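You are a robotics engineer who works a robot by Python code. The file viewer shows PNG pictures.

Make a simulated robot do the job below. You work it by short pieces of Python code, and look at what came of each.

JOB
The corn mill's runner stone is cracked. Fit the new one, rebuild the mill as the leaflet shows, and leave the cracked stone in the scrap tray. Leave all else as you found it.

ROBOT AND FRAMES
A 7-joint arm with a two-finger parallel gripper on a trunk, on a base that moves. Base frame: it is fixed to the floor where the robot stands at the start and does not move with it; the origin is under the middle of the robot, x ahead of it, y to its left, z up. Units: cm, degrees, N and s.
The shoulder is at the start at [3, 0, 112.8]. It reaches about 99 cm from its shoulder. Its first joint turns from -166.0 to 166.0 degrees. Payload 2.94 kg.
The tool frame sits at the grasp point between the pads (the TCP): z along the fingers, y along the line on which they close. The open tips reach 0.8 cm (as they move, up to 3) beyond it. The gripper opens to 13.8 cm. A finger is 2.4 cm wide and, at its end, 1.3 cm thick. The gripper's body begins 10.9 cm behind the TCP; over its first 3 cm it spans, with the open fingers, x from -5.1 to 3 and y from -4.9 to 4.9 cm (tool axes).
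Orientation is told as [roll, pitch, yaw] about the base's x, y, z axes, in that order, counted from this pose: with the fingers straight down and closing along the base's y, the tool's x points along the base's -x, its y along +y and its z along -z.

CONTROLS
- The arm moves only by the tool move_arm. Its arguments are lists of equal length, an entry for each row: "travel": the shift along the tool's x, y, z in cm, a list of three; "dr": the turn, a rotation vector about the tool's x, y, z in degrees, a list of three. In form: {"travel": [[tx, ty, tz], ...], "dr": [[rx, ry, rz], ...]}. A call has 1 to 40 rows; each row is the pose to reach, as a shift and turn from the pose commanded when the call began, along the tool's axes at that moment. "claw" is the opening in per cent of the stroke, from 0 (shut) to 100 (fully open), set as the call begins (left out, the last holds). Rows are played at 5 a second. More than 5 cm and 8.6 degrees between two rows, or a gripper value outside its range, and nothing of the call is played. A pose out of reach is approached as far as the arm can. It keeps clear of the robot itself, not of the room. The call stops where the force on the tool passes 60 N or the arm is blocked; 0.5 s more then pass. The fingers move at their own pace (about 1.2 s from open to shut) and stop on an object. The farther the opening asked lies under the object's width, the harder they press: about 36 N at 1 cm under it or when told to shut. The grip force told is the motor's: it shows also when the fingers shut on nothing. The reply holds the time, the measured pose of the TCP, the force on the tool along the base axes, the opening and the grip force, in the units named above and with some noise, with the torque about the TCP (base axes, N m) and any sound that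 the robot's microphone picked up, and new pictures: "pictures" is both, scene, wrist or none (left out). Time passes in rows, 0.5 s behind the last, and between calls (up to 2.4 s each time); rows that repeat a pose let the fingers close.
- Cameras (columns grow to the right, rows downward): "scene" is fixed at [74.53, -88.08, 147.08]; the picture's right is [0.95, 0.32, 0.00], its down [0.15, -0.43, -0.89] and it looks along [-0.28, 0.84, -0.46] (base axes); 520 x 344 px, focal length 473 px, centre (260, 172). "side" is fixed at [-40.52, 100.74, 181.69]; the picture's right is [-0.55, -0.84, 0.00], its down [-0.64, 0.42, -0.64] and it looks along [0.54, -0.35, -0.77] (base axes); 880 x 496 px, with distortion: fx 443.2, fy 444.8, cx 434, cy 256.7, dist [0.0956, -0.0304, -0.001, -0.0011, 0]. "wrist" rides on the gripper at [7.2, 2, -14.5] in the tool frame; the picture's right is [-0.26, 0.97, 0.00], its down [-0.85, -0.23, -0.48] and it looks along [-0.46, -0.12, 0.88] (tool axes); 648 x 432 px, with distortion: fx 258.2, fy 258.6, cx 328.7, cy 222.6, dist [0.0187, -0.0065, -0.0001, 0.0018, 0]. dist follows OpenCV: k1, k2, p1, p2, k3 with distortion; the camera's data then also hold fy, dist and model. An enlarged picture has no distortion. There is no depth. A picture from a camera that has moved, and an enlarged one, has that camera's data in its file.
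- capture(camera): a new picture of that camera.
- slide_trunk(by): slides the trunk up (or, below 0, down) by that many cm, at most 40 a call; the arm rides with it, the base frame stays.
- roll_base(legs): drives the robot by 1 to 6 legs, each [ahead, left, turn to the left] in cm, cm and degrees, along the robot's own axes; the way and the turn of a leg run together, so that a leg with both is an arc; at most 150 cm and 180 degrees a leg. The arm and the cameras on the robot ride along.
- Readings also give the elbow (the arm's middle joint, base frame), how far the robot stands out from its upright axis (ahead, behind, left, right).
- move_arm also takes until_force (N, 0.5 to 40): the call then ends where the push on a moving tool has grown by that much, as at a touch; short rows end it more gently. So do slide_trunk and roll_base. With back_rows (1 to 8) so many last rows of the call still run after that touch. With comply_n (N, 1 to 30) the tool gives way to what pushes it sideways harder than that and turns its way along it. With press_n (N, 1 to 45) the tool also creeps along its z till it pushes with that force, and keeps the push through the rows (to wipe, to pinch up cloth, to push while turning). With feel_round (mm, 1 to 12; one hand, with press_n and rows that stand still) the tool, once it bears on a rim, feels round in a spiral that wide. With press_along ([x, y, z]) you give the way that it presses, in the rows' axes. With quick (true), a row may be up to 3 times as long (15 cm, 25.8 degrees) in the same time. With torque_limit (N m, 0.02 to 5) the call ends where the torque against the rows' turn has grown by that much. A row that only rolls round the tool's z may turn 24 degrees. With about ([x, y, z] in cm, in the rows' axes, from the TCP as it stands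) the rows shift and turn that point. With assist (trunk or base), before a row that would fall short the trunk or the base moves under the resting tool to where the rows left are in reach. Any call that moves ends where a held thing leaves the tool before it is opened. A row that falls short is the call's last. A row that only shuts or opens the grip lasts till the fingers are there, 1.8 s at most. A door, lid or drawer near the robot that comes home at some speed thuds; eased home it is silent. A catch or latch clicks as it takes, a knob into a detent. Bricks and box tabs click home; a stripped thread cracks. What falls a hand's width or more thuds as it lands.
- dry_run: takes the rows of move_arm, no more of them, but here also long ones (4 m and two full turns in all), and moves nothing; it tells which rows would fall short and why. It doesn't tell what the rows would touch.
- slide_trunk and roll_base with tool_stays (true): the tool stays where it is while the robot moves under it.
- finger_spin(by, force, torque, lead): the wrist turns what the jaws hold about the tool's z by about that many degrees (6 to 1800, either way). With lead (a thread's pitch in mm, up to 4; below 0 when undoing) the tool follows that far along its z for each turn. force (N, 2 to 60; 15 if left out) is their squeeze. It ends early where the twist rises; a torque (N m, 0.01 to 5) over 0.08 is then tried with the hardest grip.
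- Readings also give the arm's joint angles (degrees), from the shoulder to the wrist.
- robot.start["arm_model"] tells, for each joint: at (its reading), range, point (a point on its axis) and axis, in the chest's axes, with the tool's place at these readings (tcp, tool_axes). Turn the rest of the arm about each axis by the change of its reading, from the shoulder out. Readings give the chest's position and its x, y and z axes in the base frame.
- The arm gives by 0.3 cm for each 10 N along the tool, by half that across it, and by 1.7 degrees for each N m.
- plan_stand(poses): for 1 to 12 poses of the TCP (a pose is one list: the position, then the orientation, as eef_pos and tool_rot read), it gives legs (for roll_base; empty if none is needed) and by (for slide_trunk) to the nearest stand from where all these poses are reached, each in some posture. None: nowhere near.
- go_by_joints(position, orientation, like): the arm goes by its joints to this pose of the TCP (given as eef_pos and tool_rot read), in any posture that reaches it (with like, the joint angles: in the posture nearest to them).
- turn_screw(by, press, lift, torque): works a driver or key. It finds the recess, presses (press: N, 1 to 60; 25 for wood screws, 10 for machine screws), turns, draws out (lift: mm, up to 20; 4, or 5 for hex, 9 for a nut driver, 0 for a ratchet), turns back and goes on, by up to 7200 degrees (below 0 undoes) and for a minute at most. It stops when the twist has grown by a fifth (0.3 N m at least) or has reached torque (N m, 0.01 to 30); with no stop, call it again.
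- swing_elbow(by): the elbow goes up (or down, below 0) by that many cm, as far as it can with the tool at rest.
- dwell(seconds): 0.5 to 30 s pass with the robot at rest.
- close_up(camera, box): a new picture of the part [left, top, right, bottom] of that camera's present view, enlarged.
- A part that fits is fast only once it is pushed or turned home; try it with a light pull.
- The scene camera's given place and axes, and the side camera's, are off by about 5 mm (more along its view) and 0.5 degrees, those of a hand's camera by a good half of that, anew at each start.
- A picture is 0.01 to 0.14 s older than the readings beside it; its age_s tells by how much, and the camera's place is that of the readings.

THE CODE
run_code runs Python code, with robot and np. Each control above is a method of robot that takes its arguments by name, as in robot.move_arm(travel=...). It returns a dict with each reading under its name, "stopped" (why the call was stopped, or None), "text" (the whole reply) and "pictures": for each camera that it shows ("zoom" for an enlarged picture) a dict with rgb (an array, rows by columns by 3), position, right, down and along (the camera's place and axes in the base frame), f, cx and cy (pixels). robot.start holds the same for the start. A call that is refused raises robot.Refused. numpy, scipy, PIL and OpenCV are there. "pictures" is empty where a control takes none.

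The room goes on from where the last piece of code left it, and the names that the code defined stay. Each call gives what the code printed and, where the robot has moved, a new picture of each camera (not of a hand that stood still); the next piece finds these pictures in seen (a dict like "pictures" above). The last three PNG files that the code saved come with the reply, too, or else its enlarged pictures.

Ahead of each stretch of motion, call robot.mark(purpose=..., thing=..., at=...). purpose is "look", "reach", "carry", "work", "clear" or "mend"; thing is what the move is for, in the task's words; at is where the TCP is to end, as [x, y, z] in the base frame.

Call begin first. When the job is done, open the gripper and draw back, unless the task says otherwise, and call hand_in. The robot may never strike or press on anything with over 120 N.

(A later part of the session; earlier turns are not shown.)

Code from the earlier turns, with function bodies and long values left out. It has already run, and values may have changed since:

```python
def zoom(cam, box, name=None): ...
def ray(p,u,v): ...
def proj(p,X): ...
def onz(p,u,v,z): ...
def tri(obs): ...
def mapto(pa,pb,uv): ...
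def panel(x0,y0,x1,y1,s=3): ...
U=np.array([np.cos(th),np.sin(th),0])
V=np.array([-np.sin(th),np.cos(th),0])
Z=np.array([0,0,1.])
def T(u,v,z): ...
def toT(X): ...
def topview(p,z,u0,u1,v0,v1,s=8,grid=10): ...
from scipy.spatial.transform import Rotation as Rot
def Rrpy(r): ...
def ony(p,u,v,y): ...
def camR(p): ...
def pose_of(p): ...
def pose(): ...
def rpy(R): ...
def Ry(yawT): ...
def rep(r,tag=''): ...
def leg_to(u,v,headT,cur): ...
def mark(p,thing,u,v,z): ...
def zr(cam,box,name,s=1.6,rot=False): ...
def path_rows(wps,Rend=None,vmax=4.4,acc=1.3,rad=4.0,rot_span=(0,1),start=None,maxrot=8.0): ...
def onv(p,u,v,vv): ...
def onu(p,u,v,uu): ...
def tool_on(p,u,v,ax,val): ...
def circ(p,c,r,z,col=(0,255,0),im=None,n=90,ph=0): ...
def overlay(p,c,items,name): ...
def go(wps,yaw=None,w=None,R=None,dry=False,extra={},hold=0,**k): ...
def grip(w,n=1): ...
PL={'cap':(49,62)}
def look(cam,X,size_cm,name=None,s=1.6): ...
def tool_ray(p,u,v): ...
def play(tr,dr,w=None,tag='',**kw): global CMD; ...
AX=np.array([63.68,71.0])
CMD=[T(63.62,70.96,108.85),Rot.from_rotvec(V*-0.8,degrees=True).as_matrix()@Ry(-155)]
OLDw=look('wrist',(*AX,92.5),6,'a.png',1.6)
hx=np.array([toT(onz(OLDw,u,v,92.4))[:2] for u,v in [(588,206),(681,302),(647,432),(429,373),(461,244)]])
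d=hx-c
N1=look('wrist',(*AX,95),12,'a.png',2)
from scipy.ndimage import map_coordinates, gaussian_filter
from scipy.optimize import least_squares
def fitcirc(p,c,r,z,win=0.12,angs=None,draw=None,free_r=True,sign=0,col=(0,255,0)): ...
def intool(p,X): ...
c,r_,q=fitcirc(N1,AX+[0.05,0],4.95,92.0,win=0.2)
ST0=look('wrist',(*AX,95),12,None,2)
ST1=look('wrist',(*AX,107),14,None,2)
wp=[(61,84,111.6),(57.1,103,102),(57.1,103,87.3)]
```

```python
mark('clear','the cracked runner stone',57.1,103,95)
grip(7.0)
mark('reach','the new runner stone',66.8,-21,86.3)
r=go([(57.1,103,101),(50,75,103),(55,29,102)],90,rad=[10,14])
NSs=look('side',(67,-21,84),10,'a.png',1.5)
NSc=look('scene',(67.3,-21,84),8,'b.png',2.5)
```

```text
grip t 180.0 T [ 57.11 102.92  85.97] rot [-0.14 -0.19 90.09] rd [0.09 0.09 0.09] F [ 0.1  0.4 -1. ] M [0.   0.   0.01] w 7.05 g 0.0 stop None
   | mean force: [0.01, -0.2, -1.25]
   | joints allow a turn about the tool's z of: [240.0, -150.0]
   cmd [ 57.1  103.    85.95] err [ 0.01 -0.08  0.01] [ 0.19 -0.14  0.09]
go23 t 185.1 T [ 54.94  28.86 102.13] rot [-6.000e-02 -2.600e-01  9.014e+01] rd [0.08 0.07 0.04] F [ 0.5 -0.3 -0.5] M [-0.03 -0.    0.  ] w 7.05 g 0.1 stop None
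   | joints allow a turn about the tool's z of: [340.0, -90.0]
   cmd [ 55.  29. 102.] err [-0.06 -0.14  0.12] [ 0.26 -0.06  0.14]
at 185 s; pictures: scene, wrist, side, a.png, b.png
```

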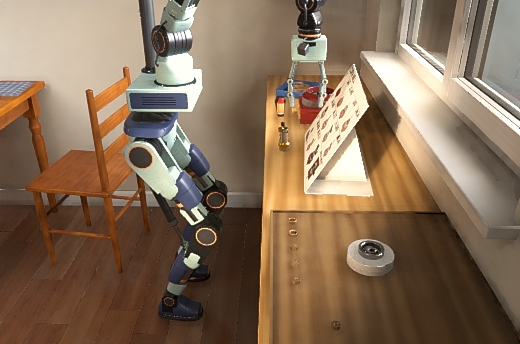

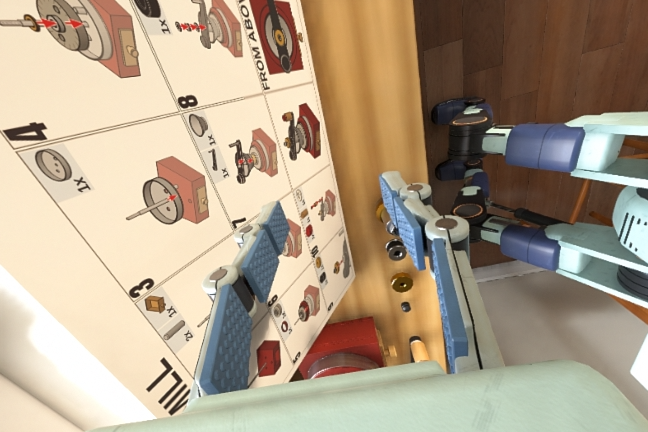

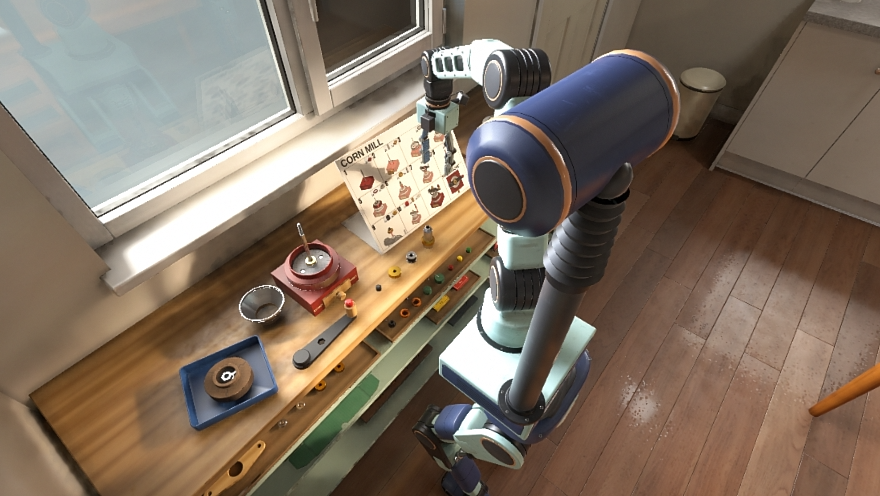

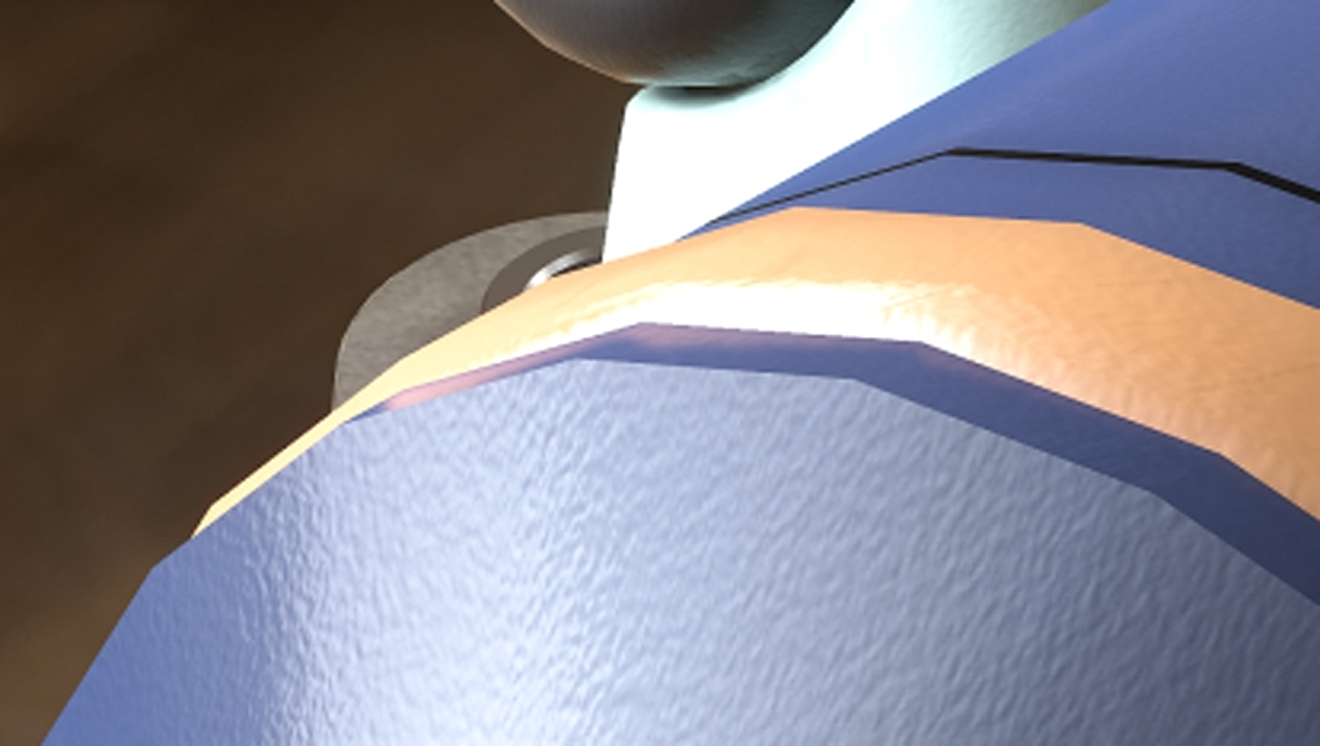

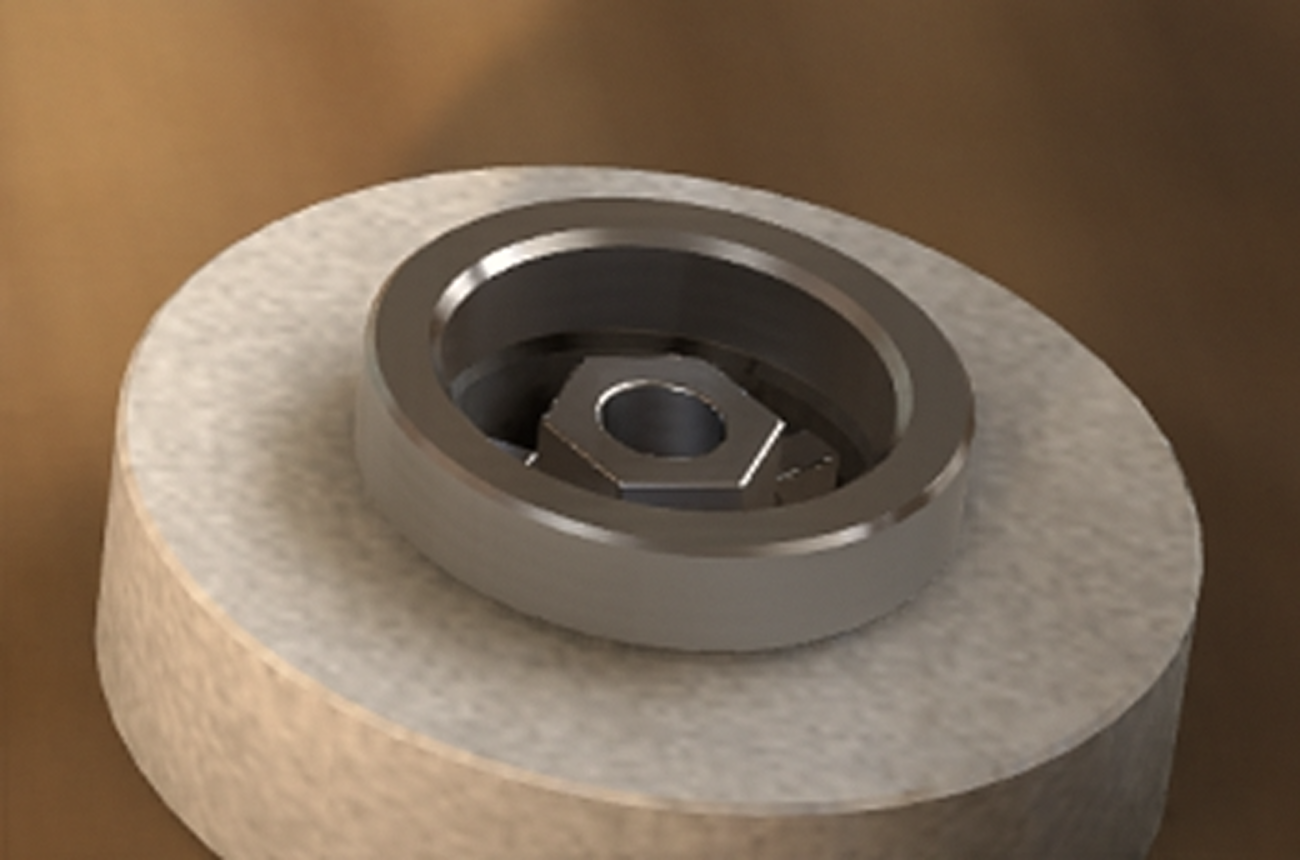

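```python
def roll(leg):
    global CMD
    P0,Ra=pose();r=rep(robot.roll_base(legs=[leg]),'roll');P1,Rb=pose()
    D=Rb@Ra.T;a=Rot.from_matrix(D).as_rotvec()[2];D=Rot.from_rotvec([0,0,a]).as_matrix()
    CMD=[P1+D@(CMD[0]-P0),D@CMD[1]];print(r['robot x, y, heading'],toT(CMD[0]));return r
r=roll([0,-50,0])
go([(66.5,-21,100),(66.8,-21,90.5)],90,dry=True)
if not r['stopped']: r=go([(66.5,-21,100),(66.8,-21,90.5)],90,rad=7)
N1=look('wrist',(66.8,-21,84.5),12,'a.png',2)
c1=look('scene',(67.3,-21,86),14,'c.png',2.5)
```

```text
roll t 189.8 T [ 55.74 -20.28 102.  ] rot [-9.000e-02 -2.400e-01  9.121e+01] rd [0.21 0.01 0.15] F [ 0.1 -0.8 -0.4] M [0.01 0.01 0.01] w 7.05 g 0.1 stop None
[5.07, 10.15, 18.2] [ 55.78864469 -20.13143816 101.87825247]
7 every row is in reach
go7 t 191.6 T [ 66.95 -21.14  90.75] rot [ 2.000e-02 -8.000e-02  9.017e+01] rd [ 0.19 -0.04  0.04] F [-0.3 -0.   0.4] M [0.02 0.03 0.02] w 7.05 g 0.1 stop None
   | joints allow a turn about the tool's z of: [320.0, -70.0]
   cmd [ 66.8 -21.   90.5] err [ 0.15 -0.14  0.25] [0.08 0.02 0.17]
at 192 s; pictures: scene, wrist, side, a.png, c.png
```

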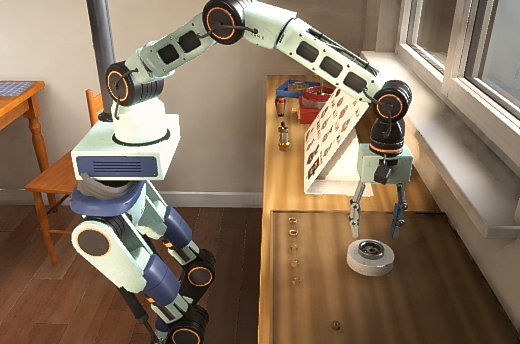

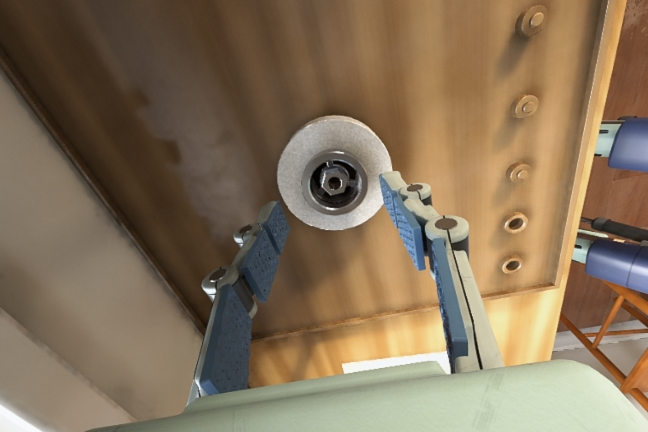

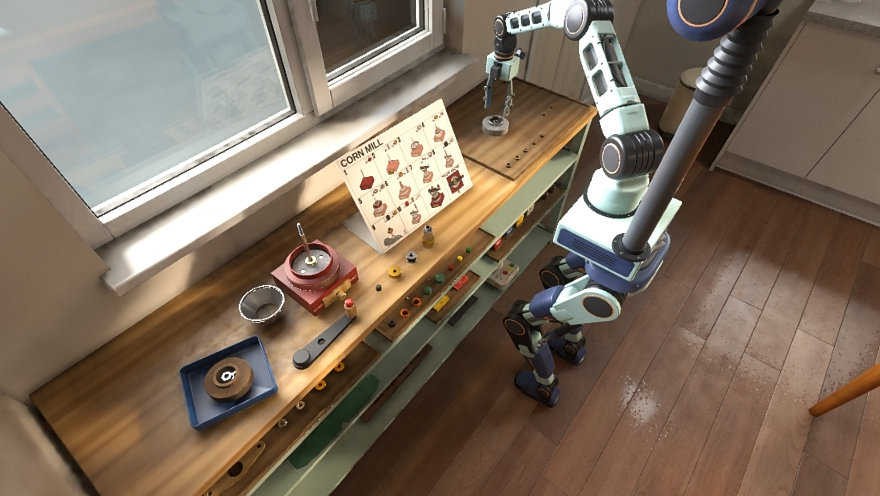

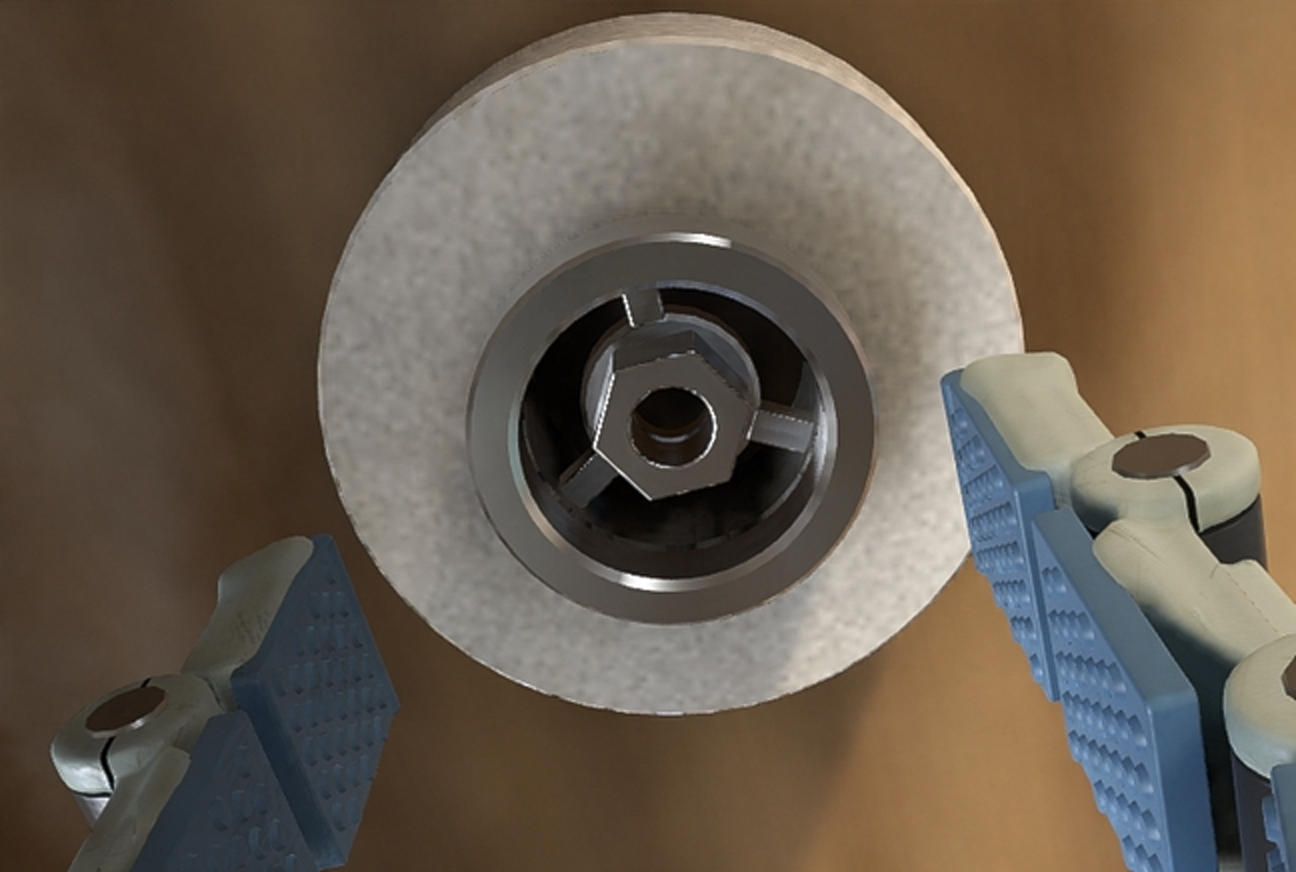

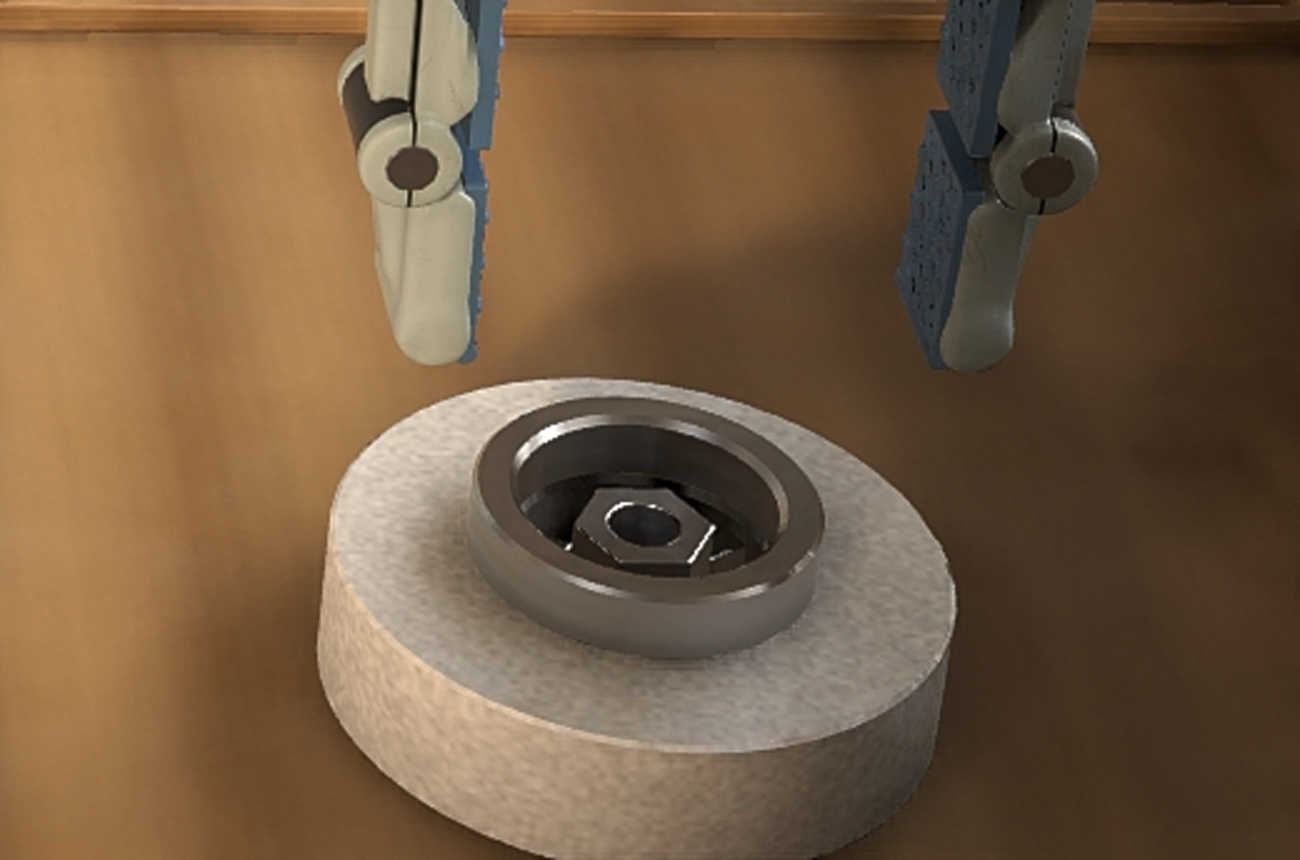

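```python
ang=np.r_[np.arange(-10,30,3),np.arange(60,200,3)]
for z in (83.3,83.6,83.9):
    c0=toT(onz(N1,673,427,z+0.6))[:2]
    c,r_,q=fitcirc(N1,c0,5.0,z,win=0.2,angs=np.arange(-10,170,3),sign=-1);print(z,c0,c,r_,q)
c,r_,q=fitcirc(ST0,AX,5.0,92.0,win=0.2,angs=np.r_[np.arange(-60,-20,2),np.arange(50,150,3)],sign=-1);print(c,r_,q,intool(ST0,(*c,92)))
hx=np.array([toT(onz(N1,u,v,84.3))[:2] for u,v in [(694,351),(753,406),(731,480),(652,500),(593,448),(615,372)]])
c=hx.mean(0);d=hx-c;print(c,np.linalg.norm(d,axis=1),(np.degrees(np.arctan2(d[:,1],d[:,0]))+30)%60-30)
print(onv(c1,468,362,-22.3),onv(c1,935,368,-22.3),onv(c1,644,525,-21))
```

```text
83.3 [ 66.71862868 -20.79663727] [ 66.75926443 -20.8197233 ] 5.0720079246699195 0.9137931034482759
83.6 [ 66.69794471 -20.90289943] [ 66.73863638 -20.92274015] 5.002533995662378 0.9298245614035088
83.9 [ 66.67726073 -21.00916159] [ 66.71857987 -21.02452365] 4.932289142252038 0.9137931034482759
[63.76245808 71.029448  ] 4.89324536566285 0.8269230769230769 [0.09724358 0.01466485 2.3553464 ]
[ 66.69158365 -20.93686634] [1.12091971 1.14502384 1.1439627  1.1284819  1.15920254 1.12766186] [0.88055733 0.53372673 1.53722131 0.27424672 0.38955363 0.36668672]
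[ 63.89725622 -22.3         88.21600112] [ 71.33634532 -22.3         88.20492637] [ 67.38692389 -21.          84.10026922]
at 192 s; pictures: none, as the robot has not moved
```

```python
r=go([(66.6,-20.92,89),(66.6,-20.92,86.15)],90.5,acc=0.4,vmax=0.8,extra=dict(until_force=3))
N2=look('wrist',(66.7,-21,86.8),12,'a.png',2)
c1=look('scene',(67.3,-21,85),10,'c.png',2.5)
for z in (83.7,83.9):
    c,r_,q=fitcirc(N2,(66.71,-21),4.95,z,win=0.2,angs=np.r_[np.arange(-60,-20,2),np.arange(50,150,3)],sign=-1);print(z,c,r_,q,intool(N2,(*c,z)))
```

```text
go7 t 194.0 T [ 66.85 -20.96  86.47] rot [1.000e-02 2.000e-02 9.066e+01] rd [-0.1  -0.08  0.  ] F [-0.3 -0.1 -0.4] M [ 0.01 -0.    0.01] w 7.05 g 0.0 stop None
   | joints allow a turn about the tool's z of: [320.0, -80.0]
   cmd [ 66.6  -20.92  86.15] err [ 0.25 -0.04  0.32] [-0.02  0.01  0.16]
83.7 [ 66.84527307 -20.98172712] 5.007066860639527 0.8888888888888888 [0.02370902 0.00912132 2.76752784]
83.9 [ 66.82609431 -21.06724602] 4.948804533089221 0.8888888888888888 [0.10906435 0.02930491 2.56755684]
at 194 s; pictures: scene, wrist, side, a.png, c.png
```

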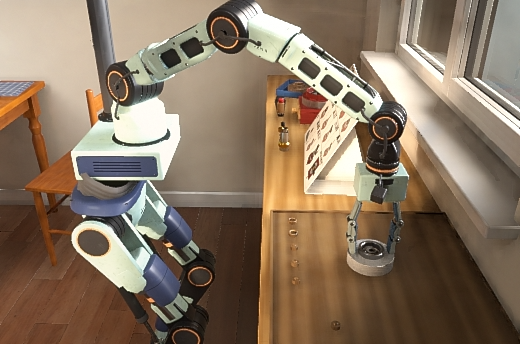

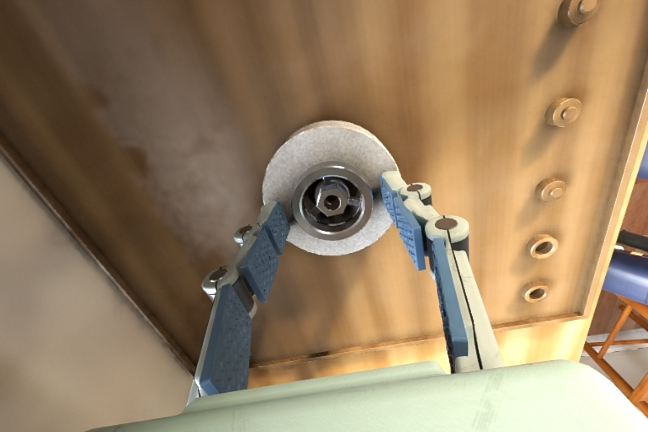

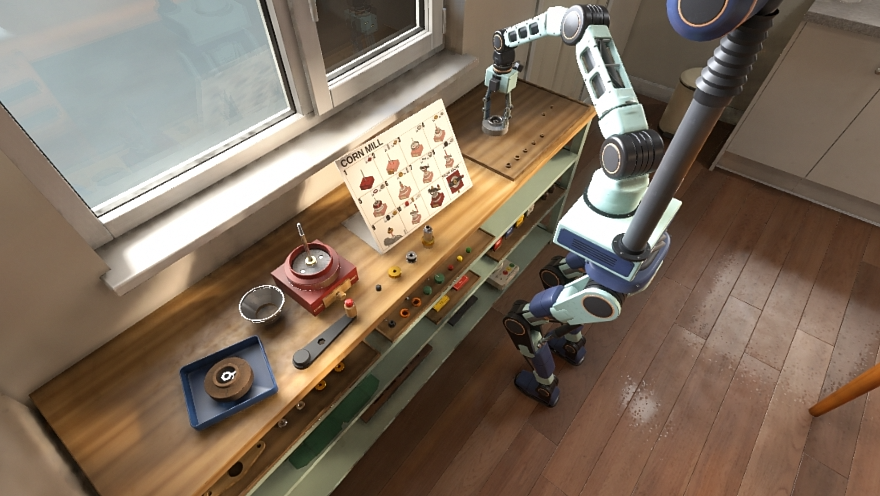

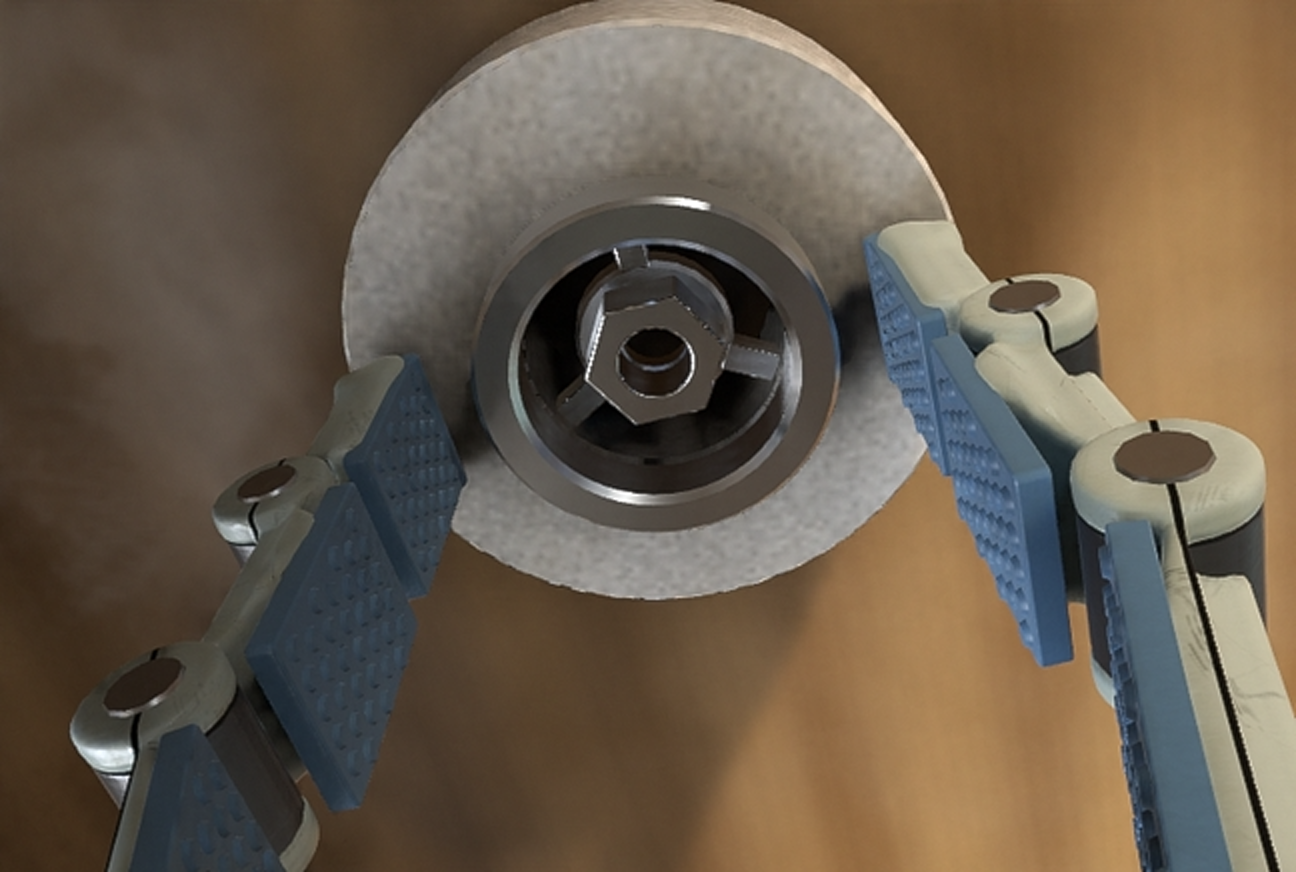

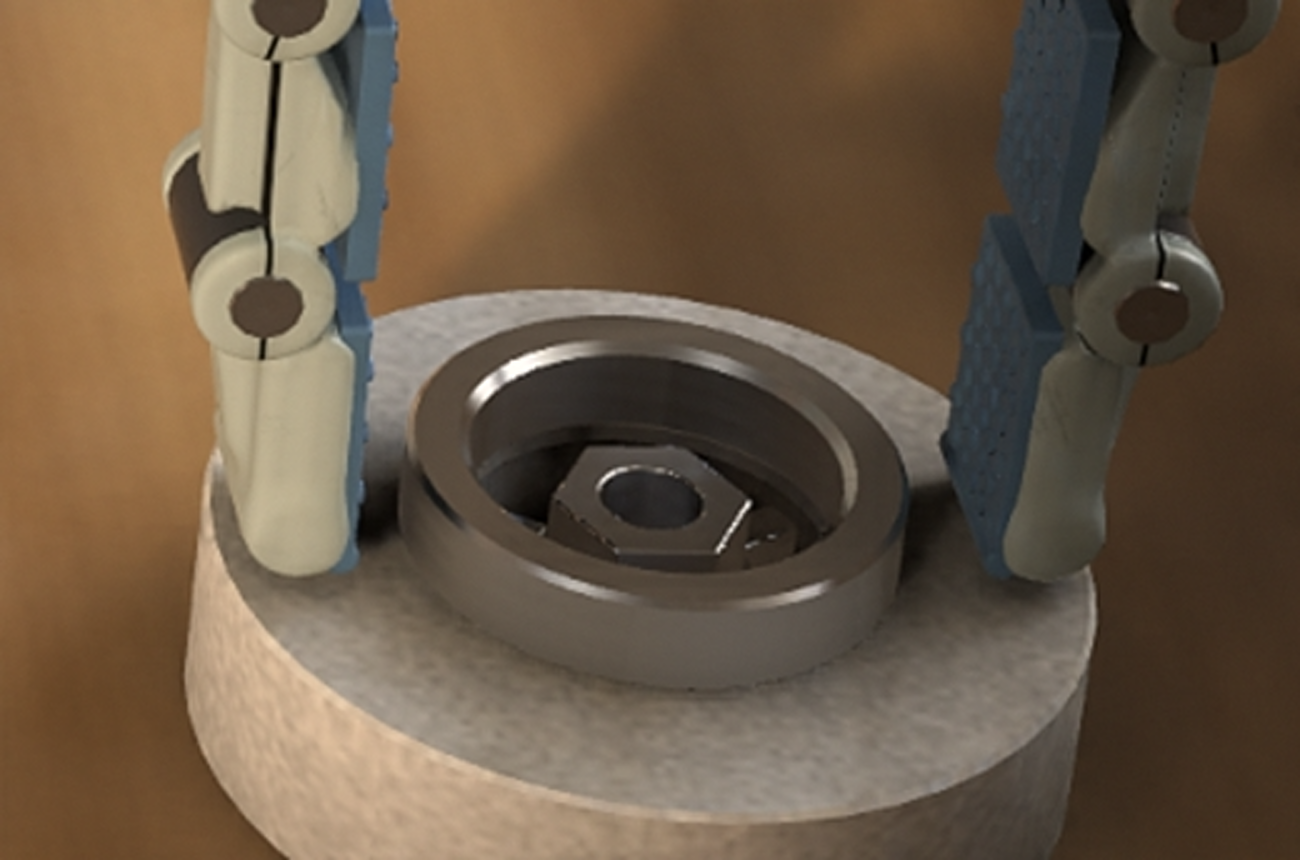

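```python
r=grip(0)
NS0=look('wrist',(66.7,-21,86.8),12,None,2)
mark('carry','the new runner stone',63.7,70.95,94.4)
r=go([(66.6,-20.92,98),(52,-8,104),(52,21,111.6)],90.9,rad=[8,9],acc=0.8,vmax=3.6)
if not r['stopped']:
    leg=leg_to(7.6,58,-0.2,[5.07,10.15,18.3]);print(leg)
    r=roll(leg)
pt=toT(pose()[0])
NS1=look('wrist',pt+[0,0,0.3],12,'a.png',2)
c1=look('scene',pt+[5,0,-5],18,'c.png',2.5)
```

```text
grip t 195.0 T [ 66.83 -20.95  86.47] rot [4.000e-02 2.000e-02 9.065e+01] rd [-0.11 -0.09  0.  ] F [-1.2 -0.6  1.5] M [-0.05 -0.17 -0.03] w 5.57 g 35.6 stop None
   | mean force: [-0.28, -0.07, 0.41]
   | joints allow a turn about the tool's z of: [320.0, -80.0]
   cmd [ 66.6  -20.92  86.15] err [ 0.23 -0.03  0.32] [-0.02  0.04  0.15]
go21 t 199.6 T [ 51.96  21.07 111.94] rot [ 0.1  -0.3  91.21] rd [ 0.11 -0.07 -0.02] F [ 0.1 -0.4 -5.4] M [-0.    0.02  0.02] w 5.57 g 35.4 stop None
   | joints allow a turn about the tool's z of: [240.0, -150.0]
   cmd [ 52.   21.  111.6] err [-0.04  0.07  0.34] [0.3  0.11 0.31]
[-0.02652197990148413, 49.84580614518884, -1.0]
roll t 204.4 T [ 52.04  70.94 111.96] rot [ 0.09 -0.23 89.69] rd [0.12 0.08 0.04] F [ 0.2  0.8 -5.4] M [-0.04  0.01 -0.03] w 5.57 g 35.3 stop None
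[-10.38, 58.56, 16.9] [ 52.07686443  70.86745923 111.61070062]
at 204 s; pictures: scene, wrist, side, a.png, c.png
```

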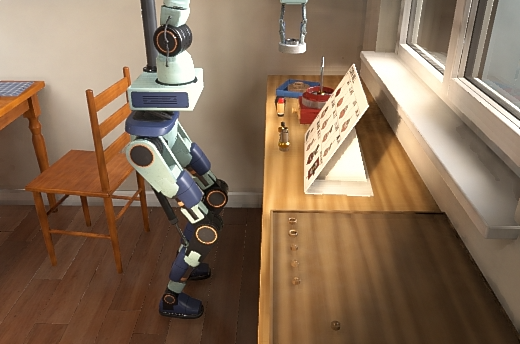

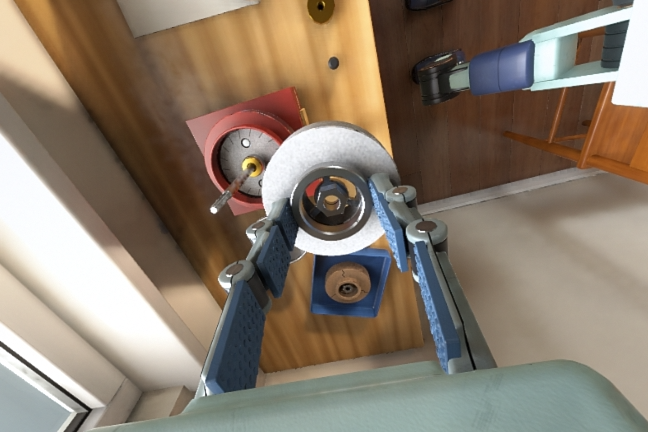

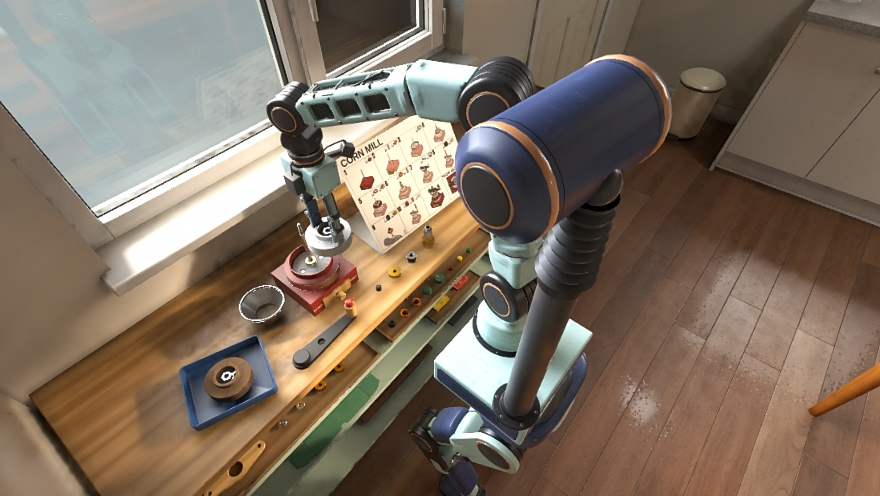

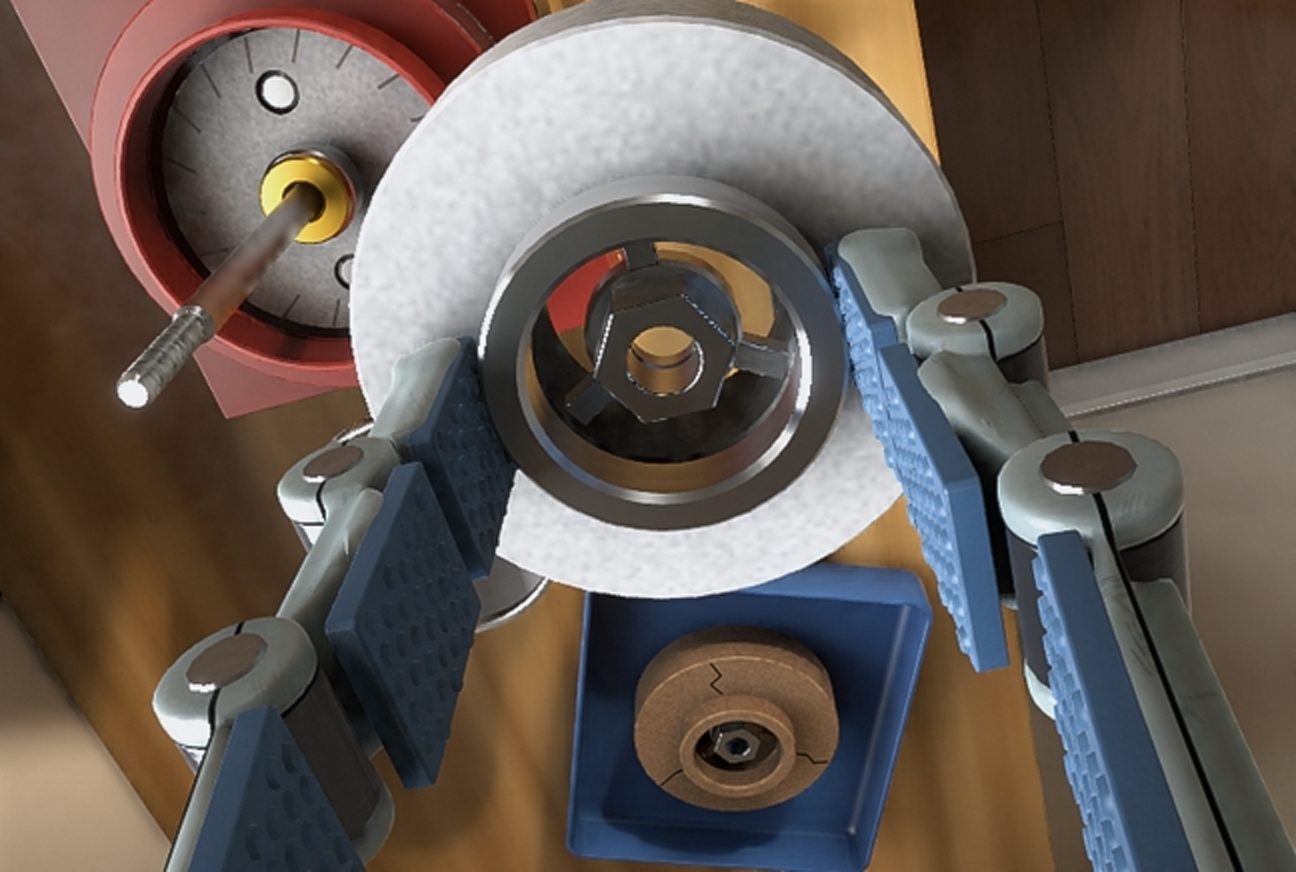

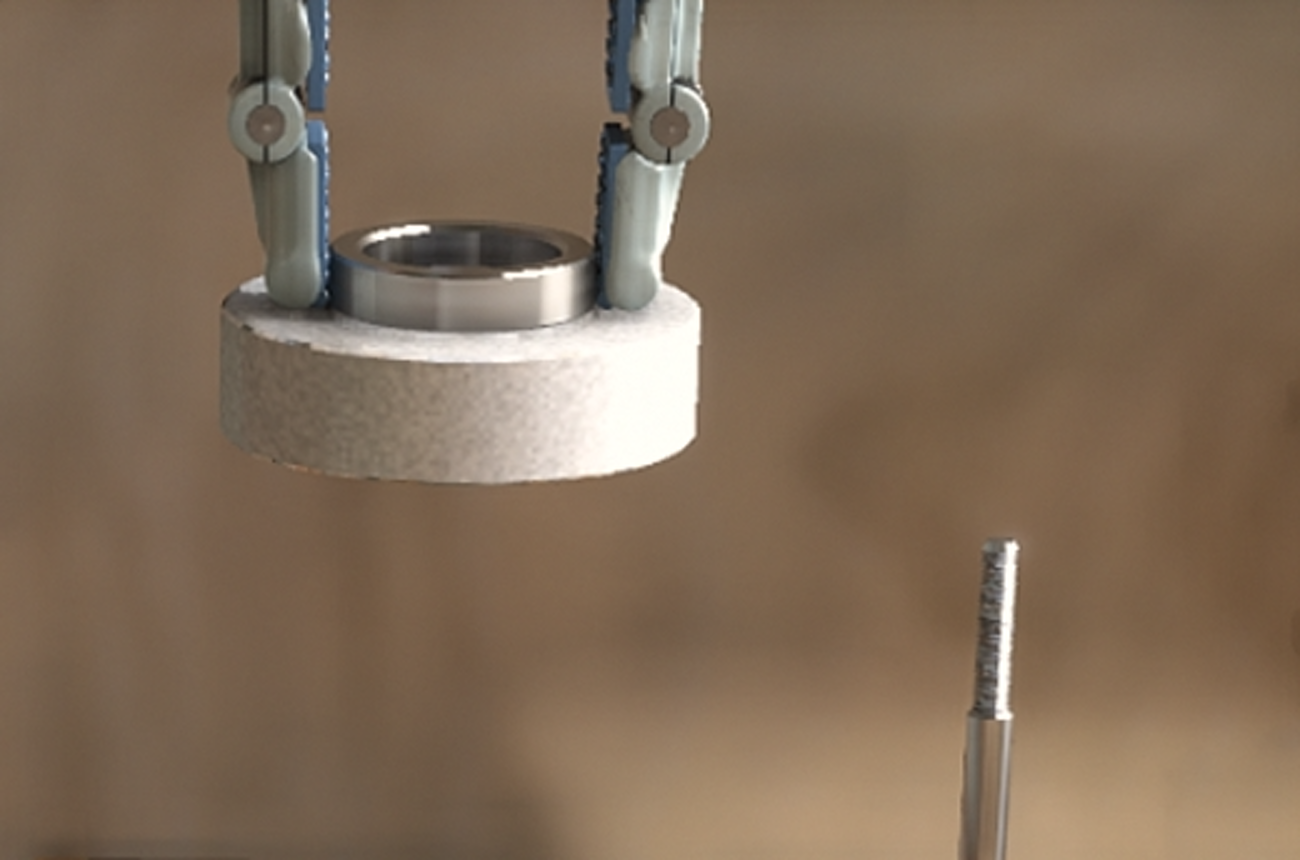

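```python
print('tip',toT(onz(NS1,132,394,104.63)))
P,R=NS1['pose'];zt_=P[2]
hx=np.array([tool_on(NS1,u,v,2,1.72)[:2] for u,v in [(684,293),(735,343),(716,406),(645,423),(594,378),(612,311)]])
c=hx.mean(0);d=hx-c;print(c,np.linalg.norm(d,axis=1),(np.degrees(np.arctan2(d[:,1],d[:,0])))%60-30)
for p in (ST0,ST1,NS0,NS1):
    pt=toT(p['pose'][0]);c,r_,q=fitcirc(p,pt[:2]+[0,-0.1],4.89,pt[2]-2.36,win=0.2,angs=np.r_[np.arange(-60,-20,2),np.arange(50,150,3)],sign=0);print(r_,q,intool(p,(*c,pt[2]-2.36)))
CMD[0]=CMD[0]+Z*0.3
r=go([(63.70,71.08,111.5),(63.70,71.08,110.2)],90,rad=1.0,acc=0.8)
NS2=look('wrist',(*AX,108),12,'a.png',2)
c1=look('scene',(64.5,71.2,106),14,'c.png',2.5)
s1=look('side',(63.8,71.2,103),20,'b.png',1.5)
```

```text
tip [ 63.48057675  70.99150412 104.63      ]
[0.17822873 0.02700965] [1.12008661 1.10486685 1.12485787 1.11919489 1.1214234  1.11997407] [-0.06694534  0.42396439 -0.82804289  0.58169578 -0.46078163  0.62354157]
4.894066051087625 0.86 [0.09612281 0.01414609 2.35970181]
4.8908722096654635 0.9056603773584906 [0.08925506 0.00367379 2.35960963]
4.88999373440598 0.7962962962962963 [0.19086353 0.00630934 2.36006685]
4.898874066988473 0.9019607843137255 [0.1820487  0.00565419 2.35931321]
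go7 t 206.3 T [ 63.64  71.2  110.44] rot [-0.16 -0.17 90.23] rd [ 0.01  0.04 -0.14] F [ 0.4  0.4 -5.8] M [0.   0.   0.02] w 5.57 g 35.7 stop None
   | joints allow a turn about the tool's z of: [260.0, -130.0]
   cmd [ 63.7   71.08 110.2 ] err [-0.06  0.13  0.24] [ 0.17 -0.16  0.23]
at 206 s; pictures: scene, wrist, side, a.png, c.png, b.png
```

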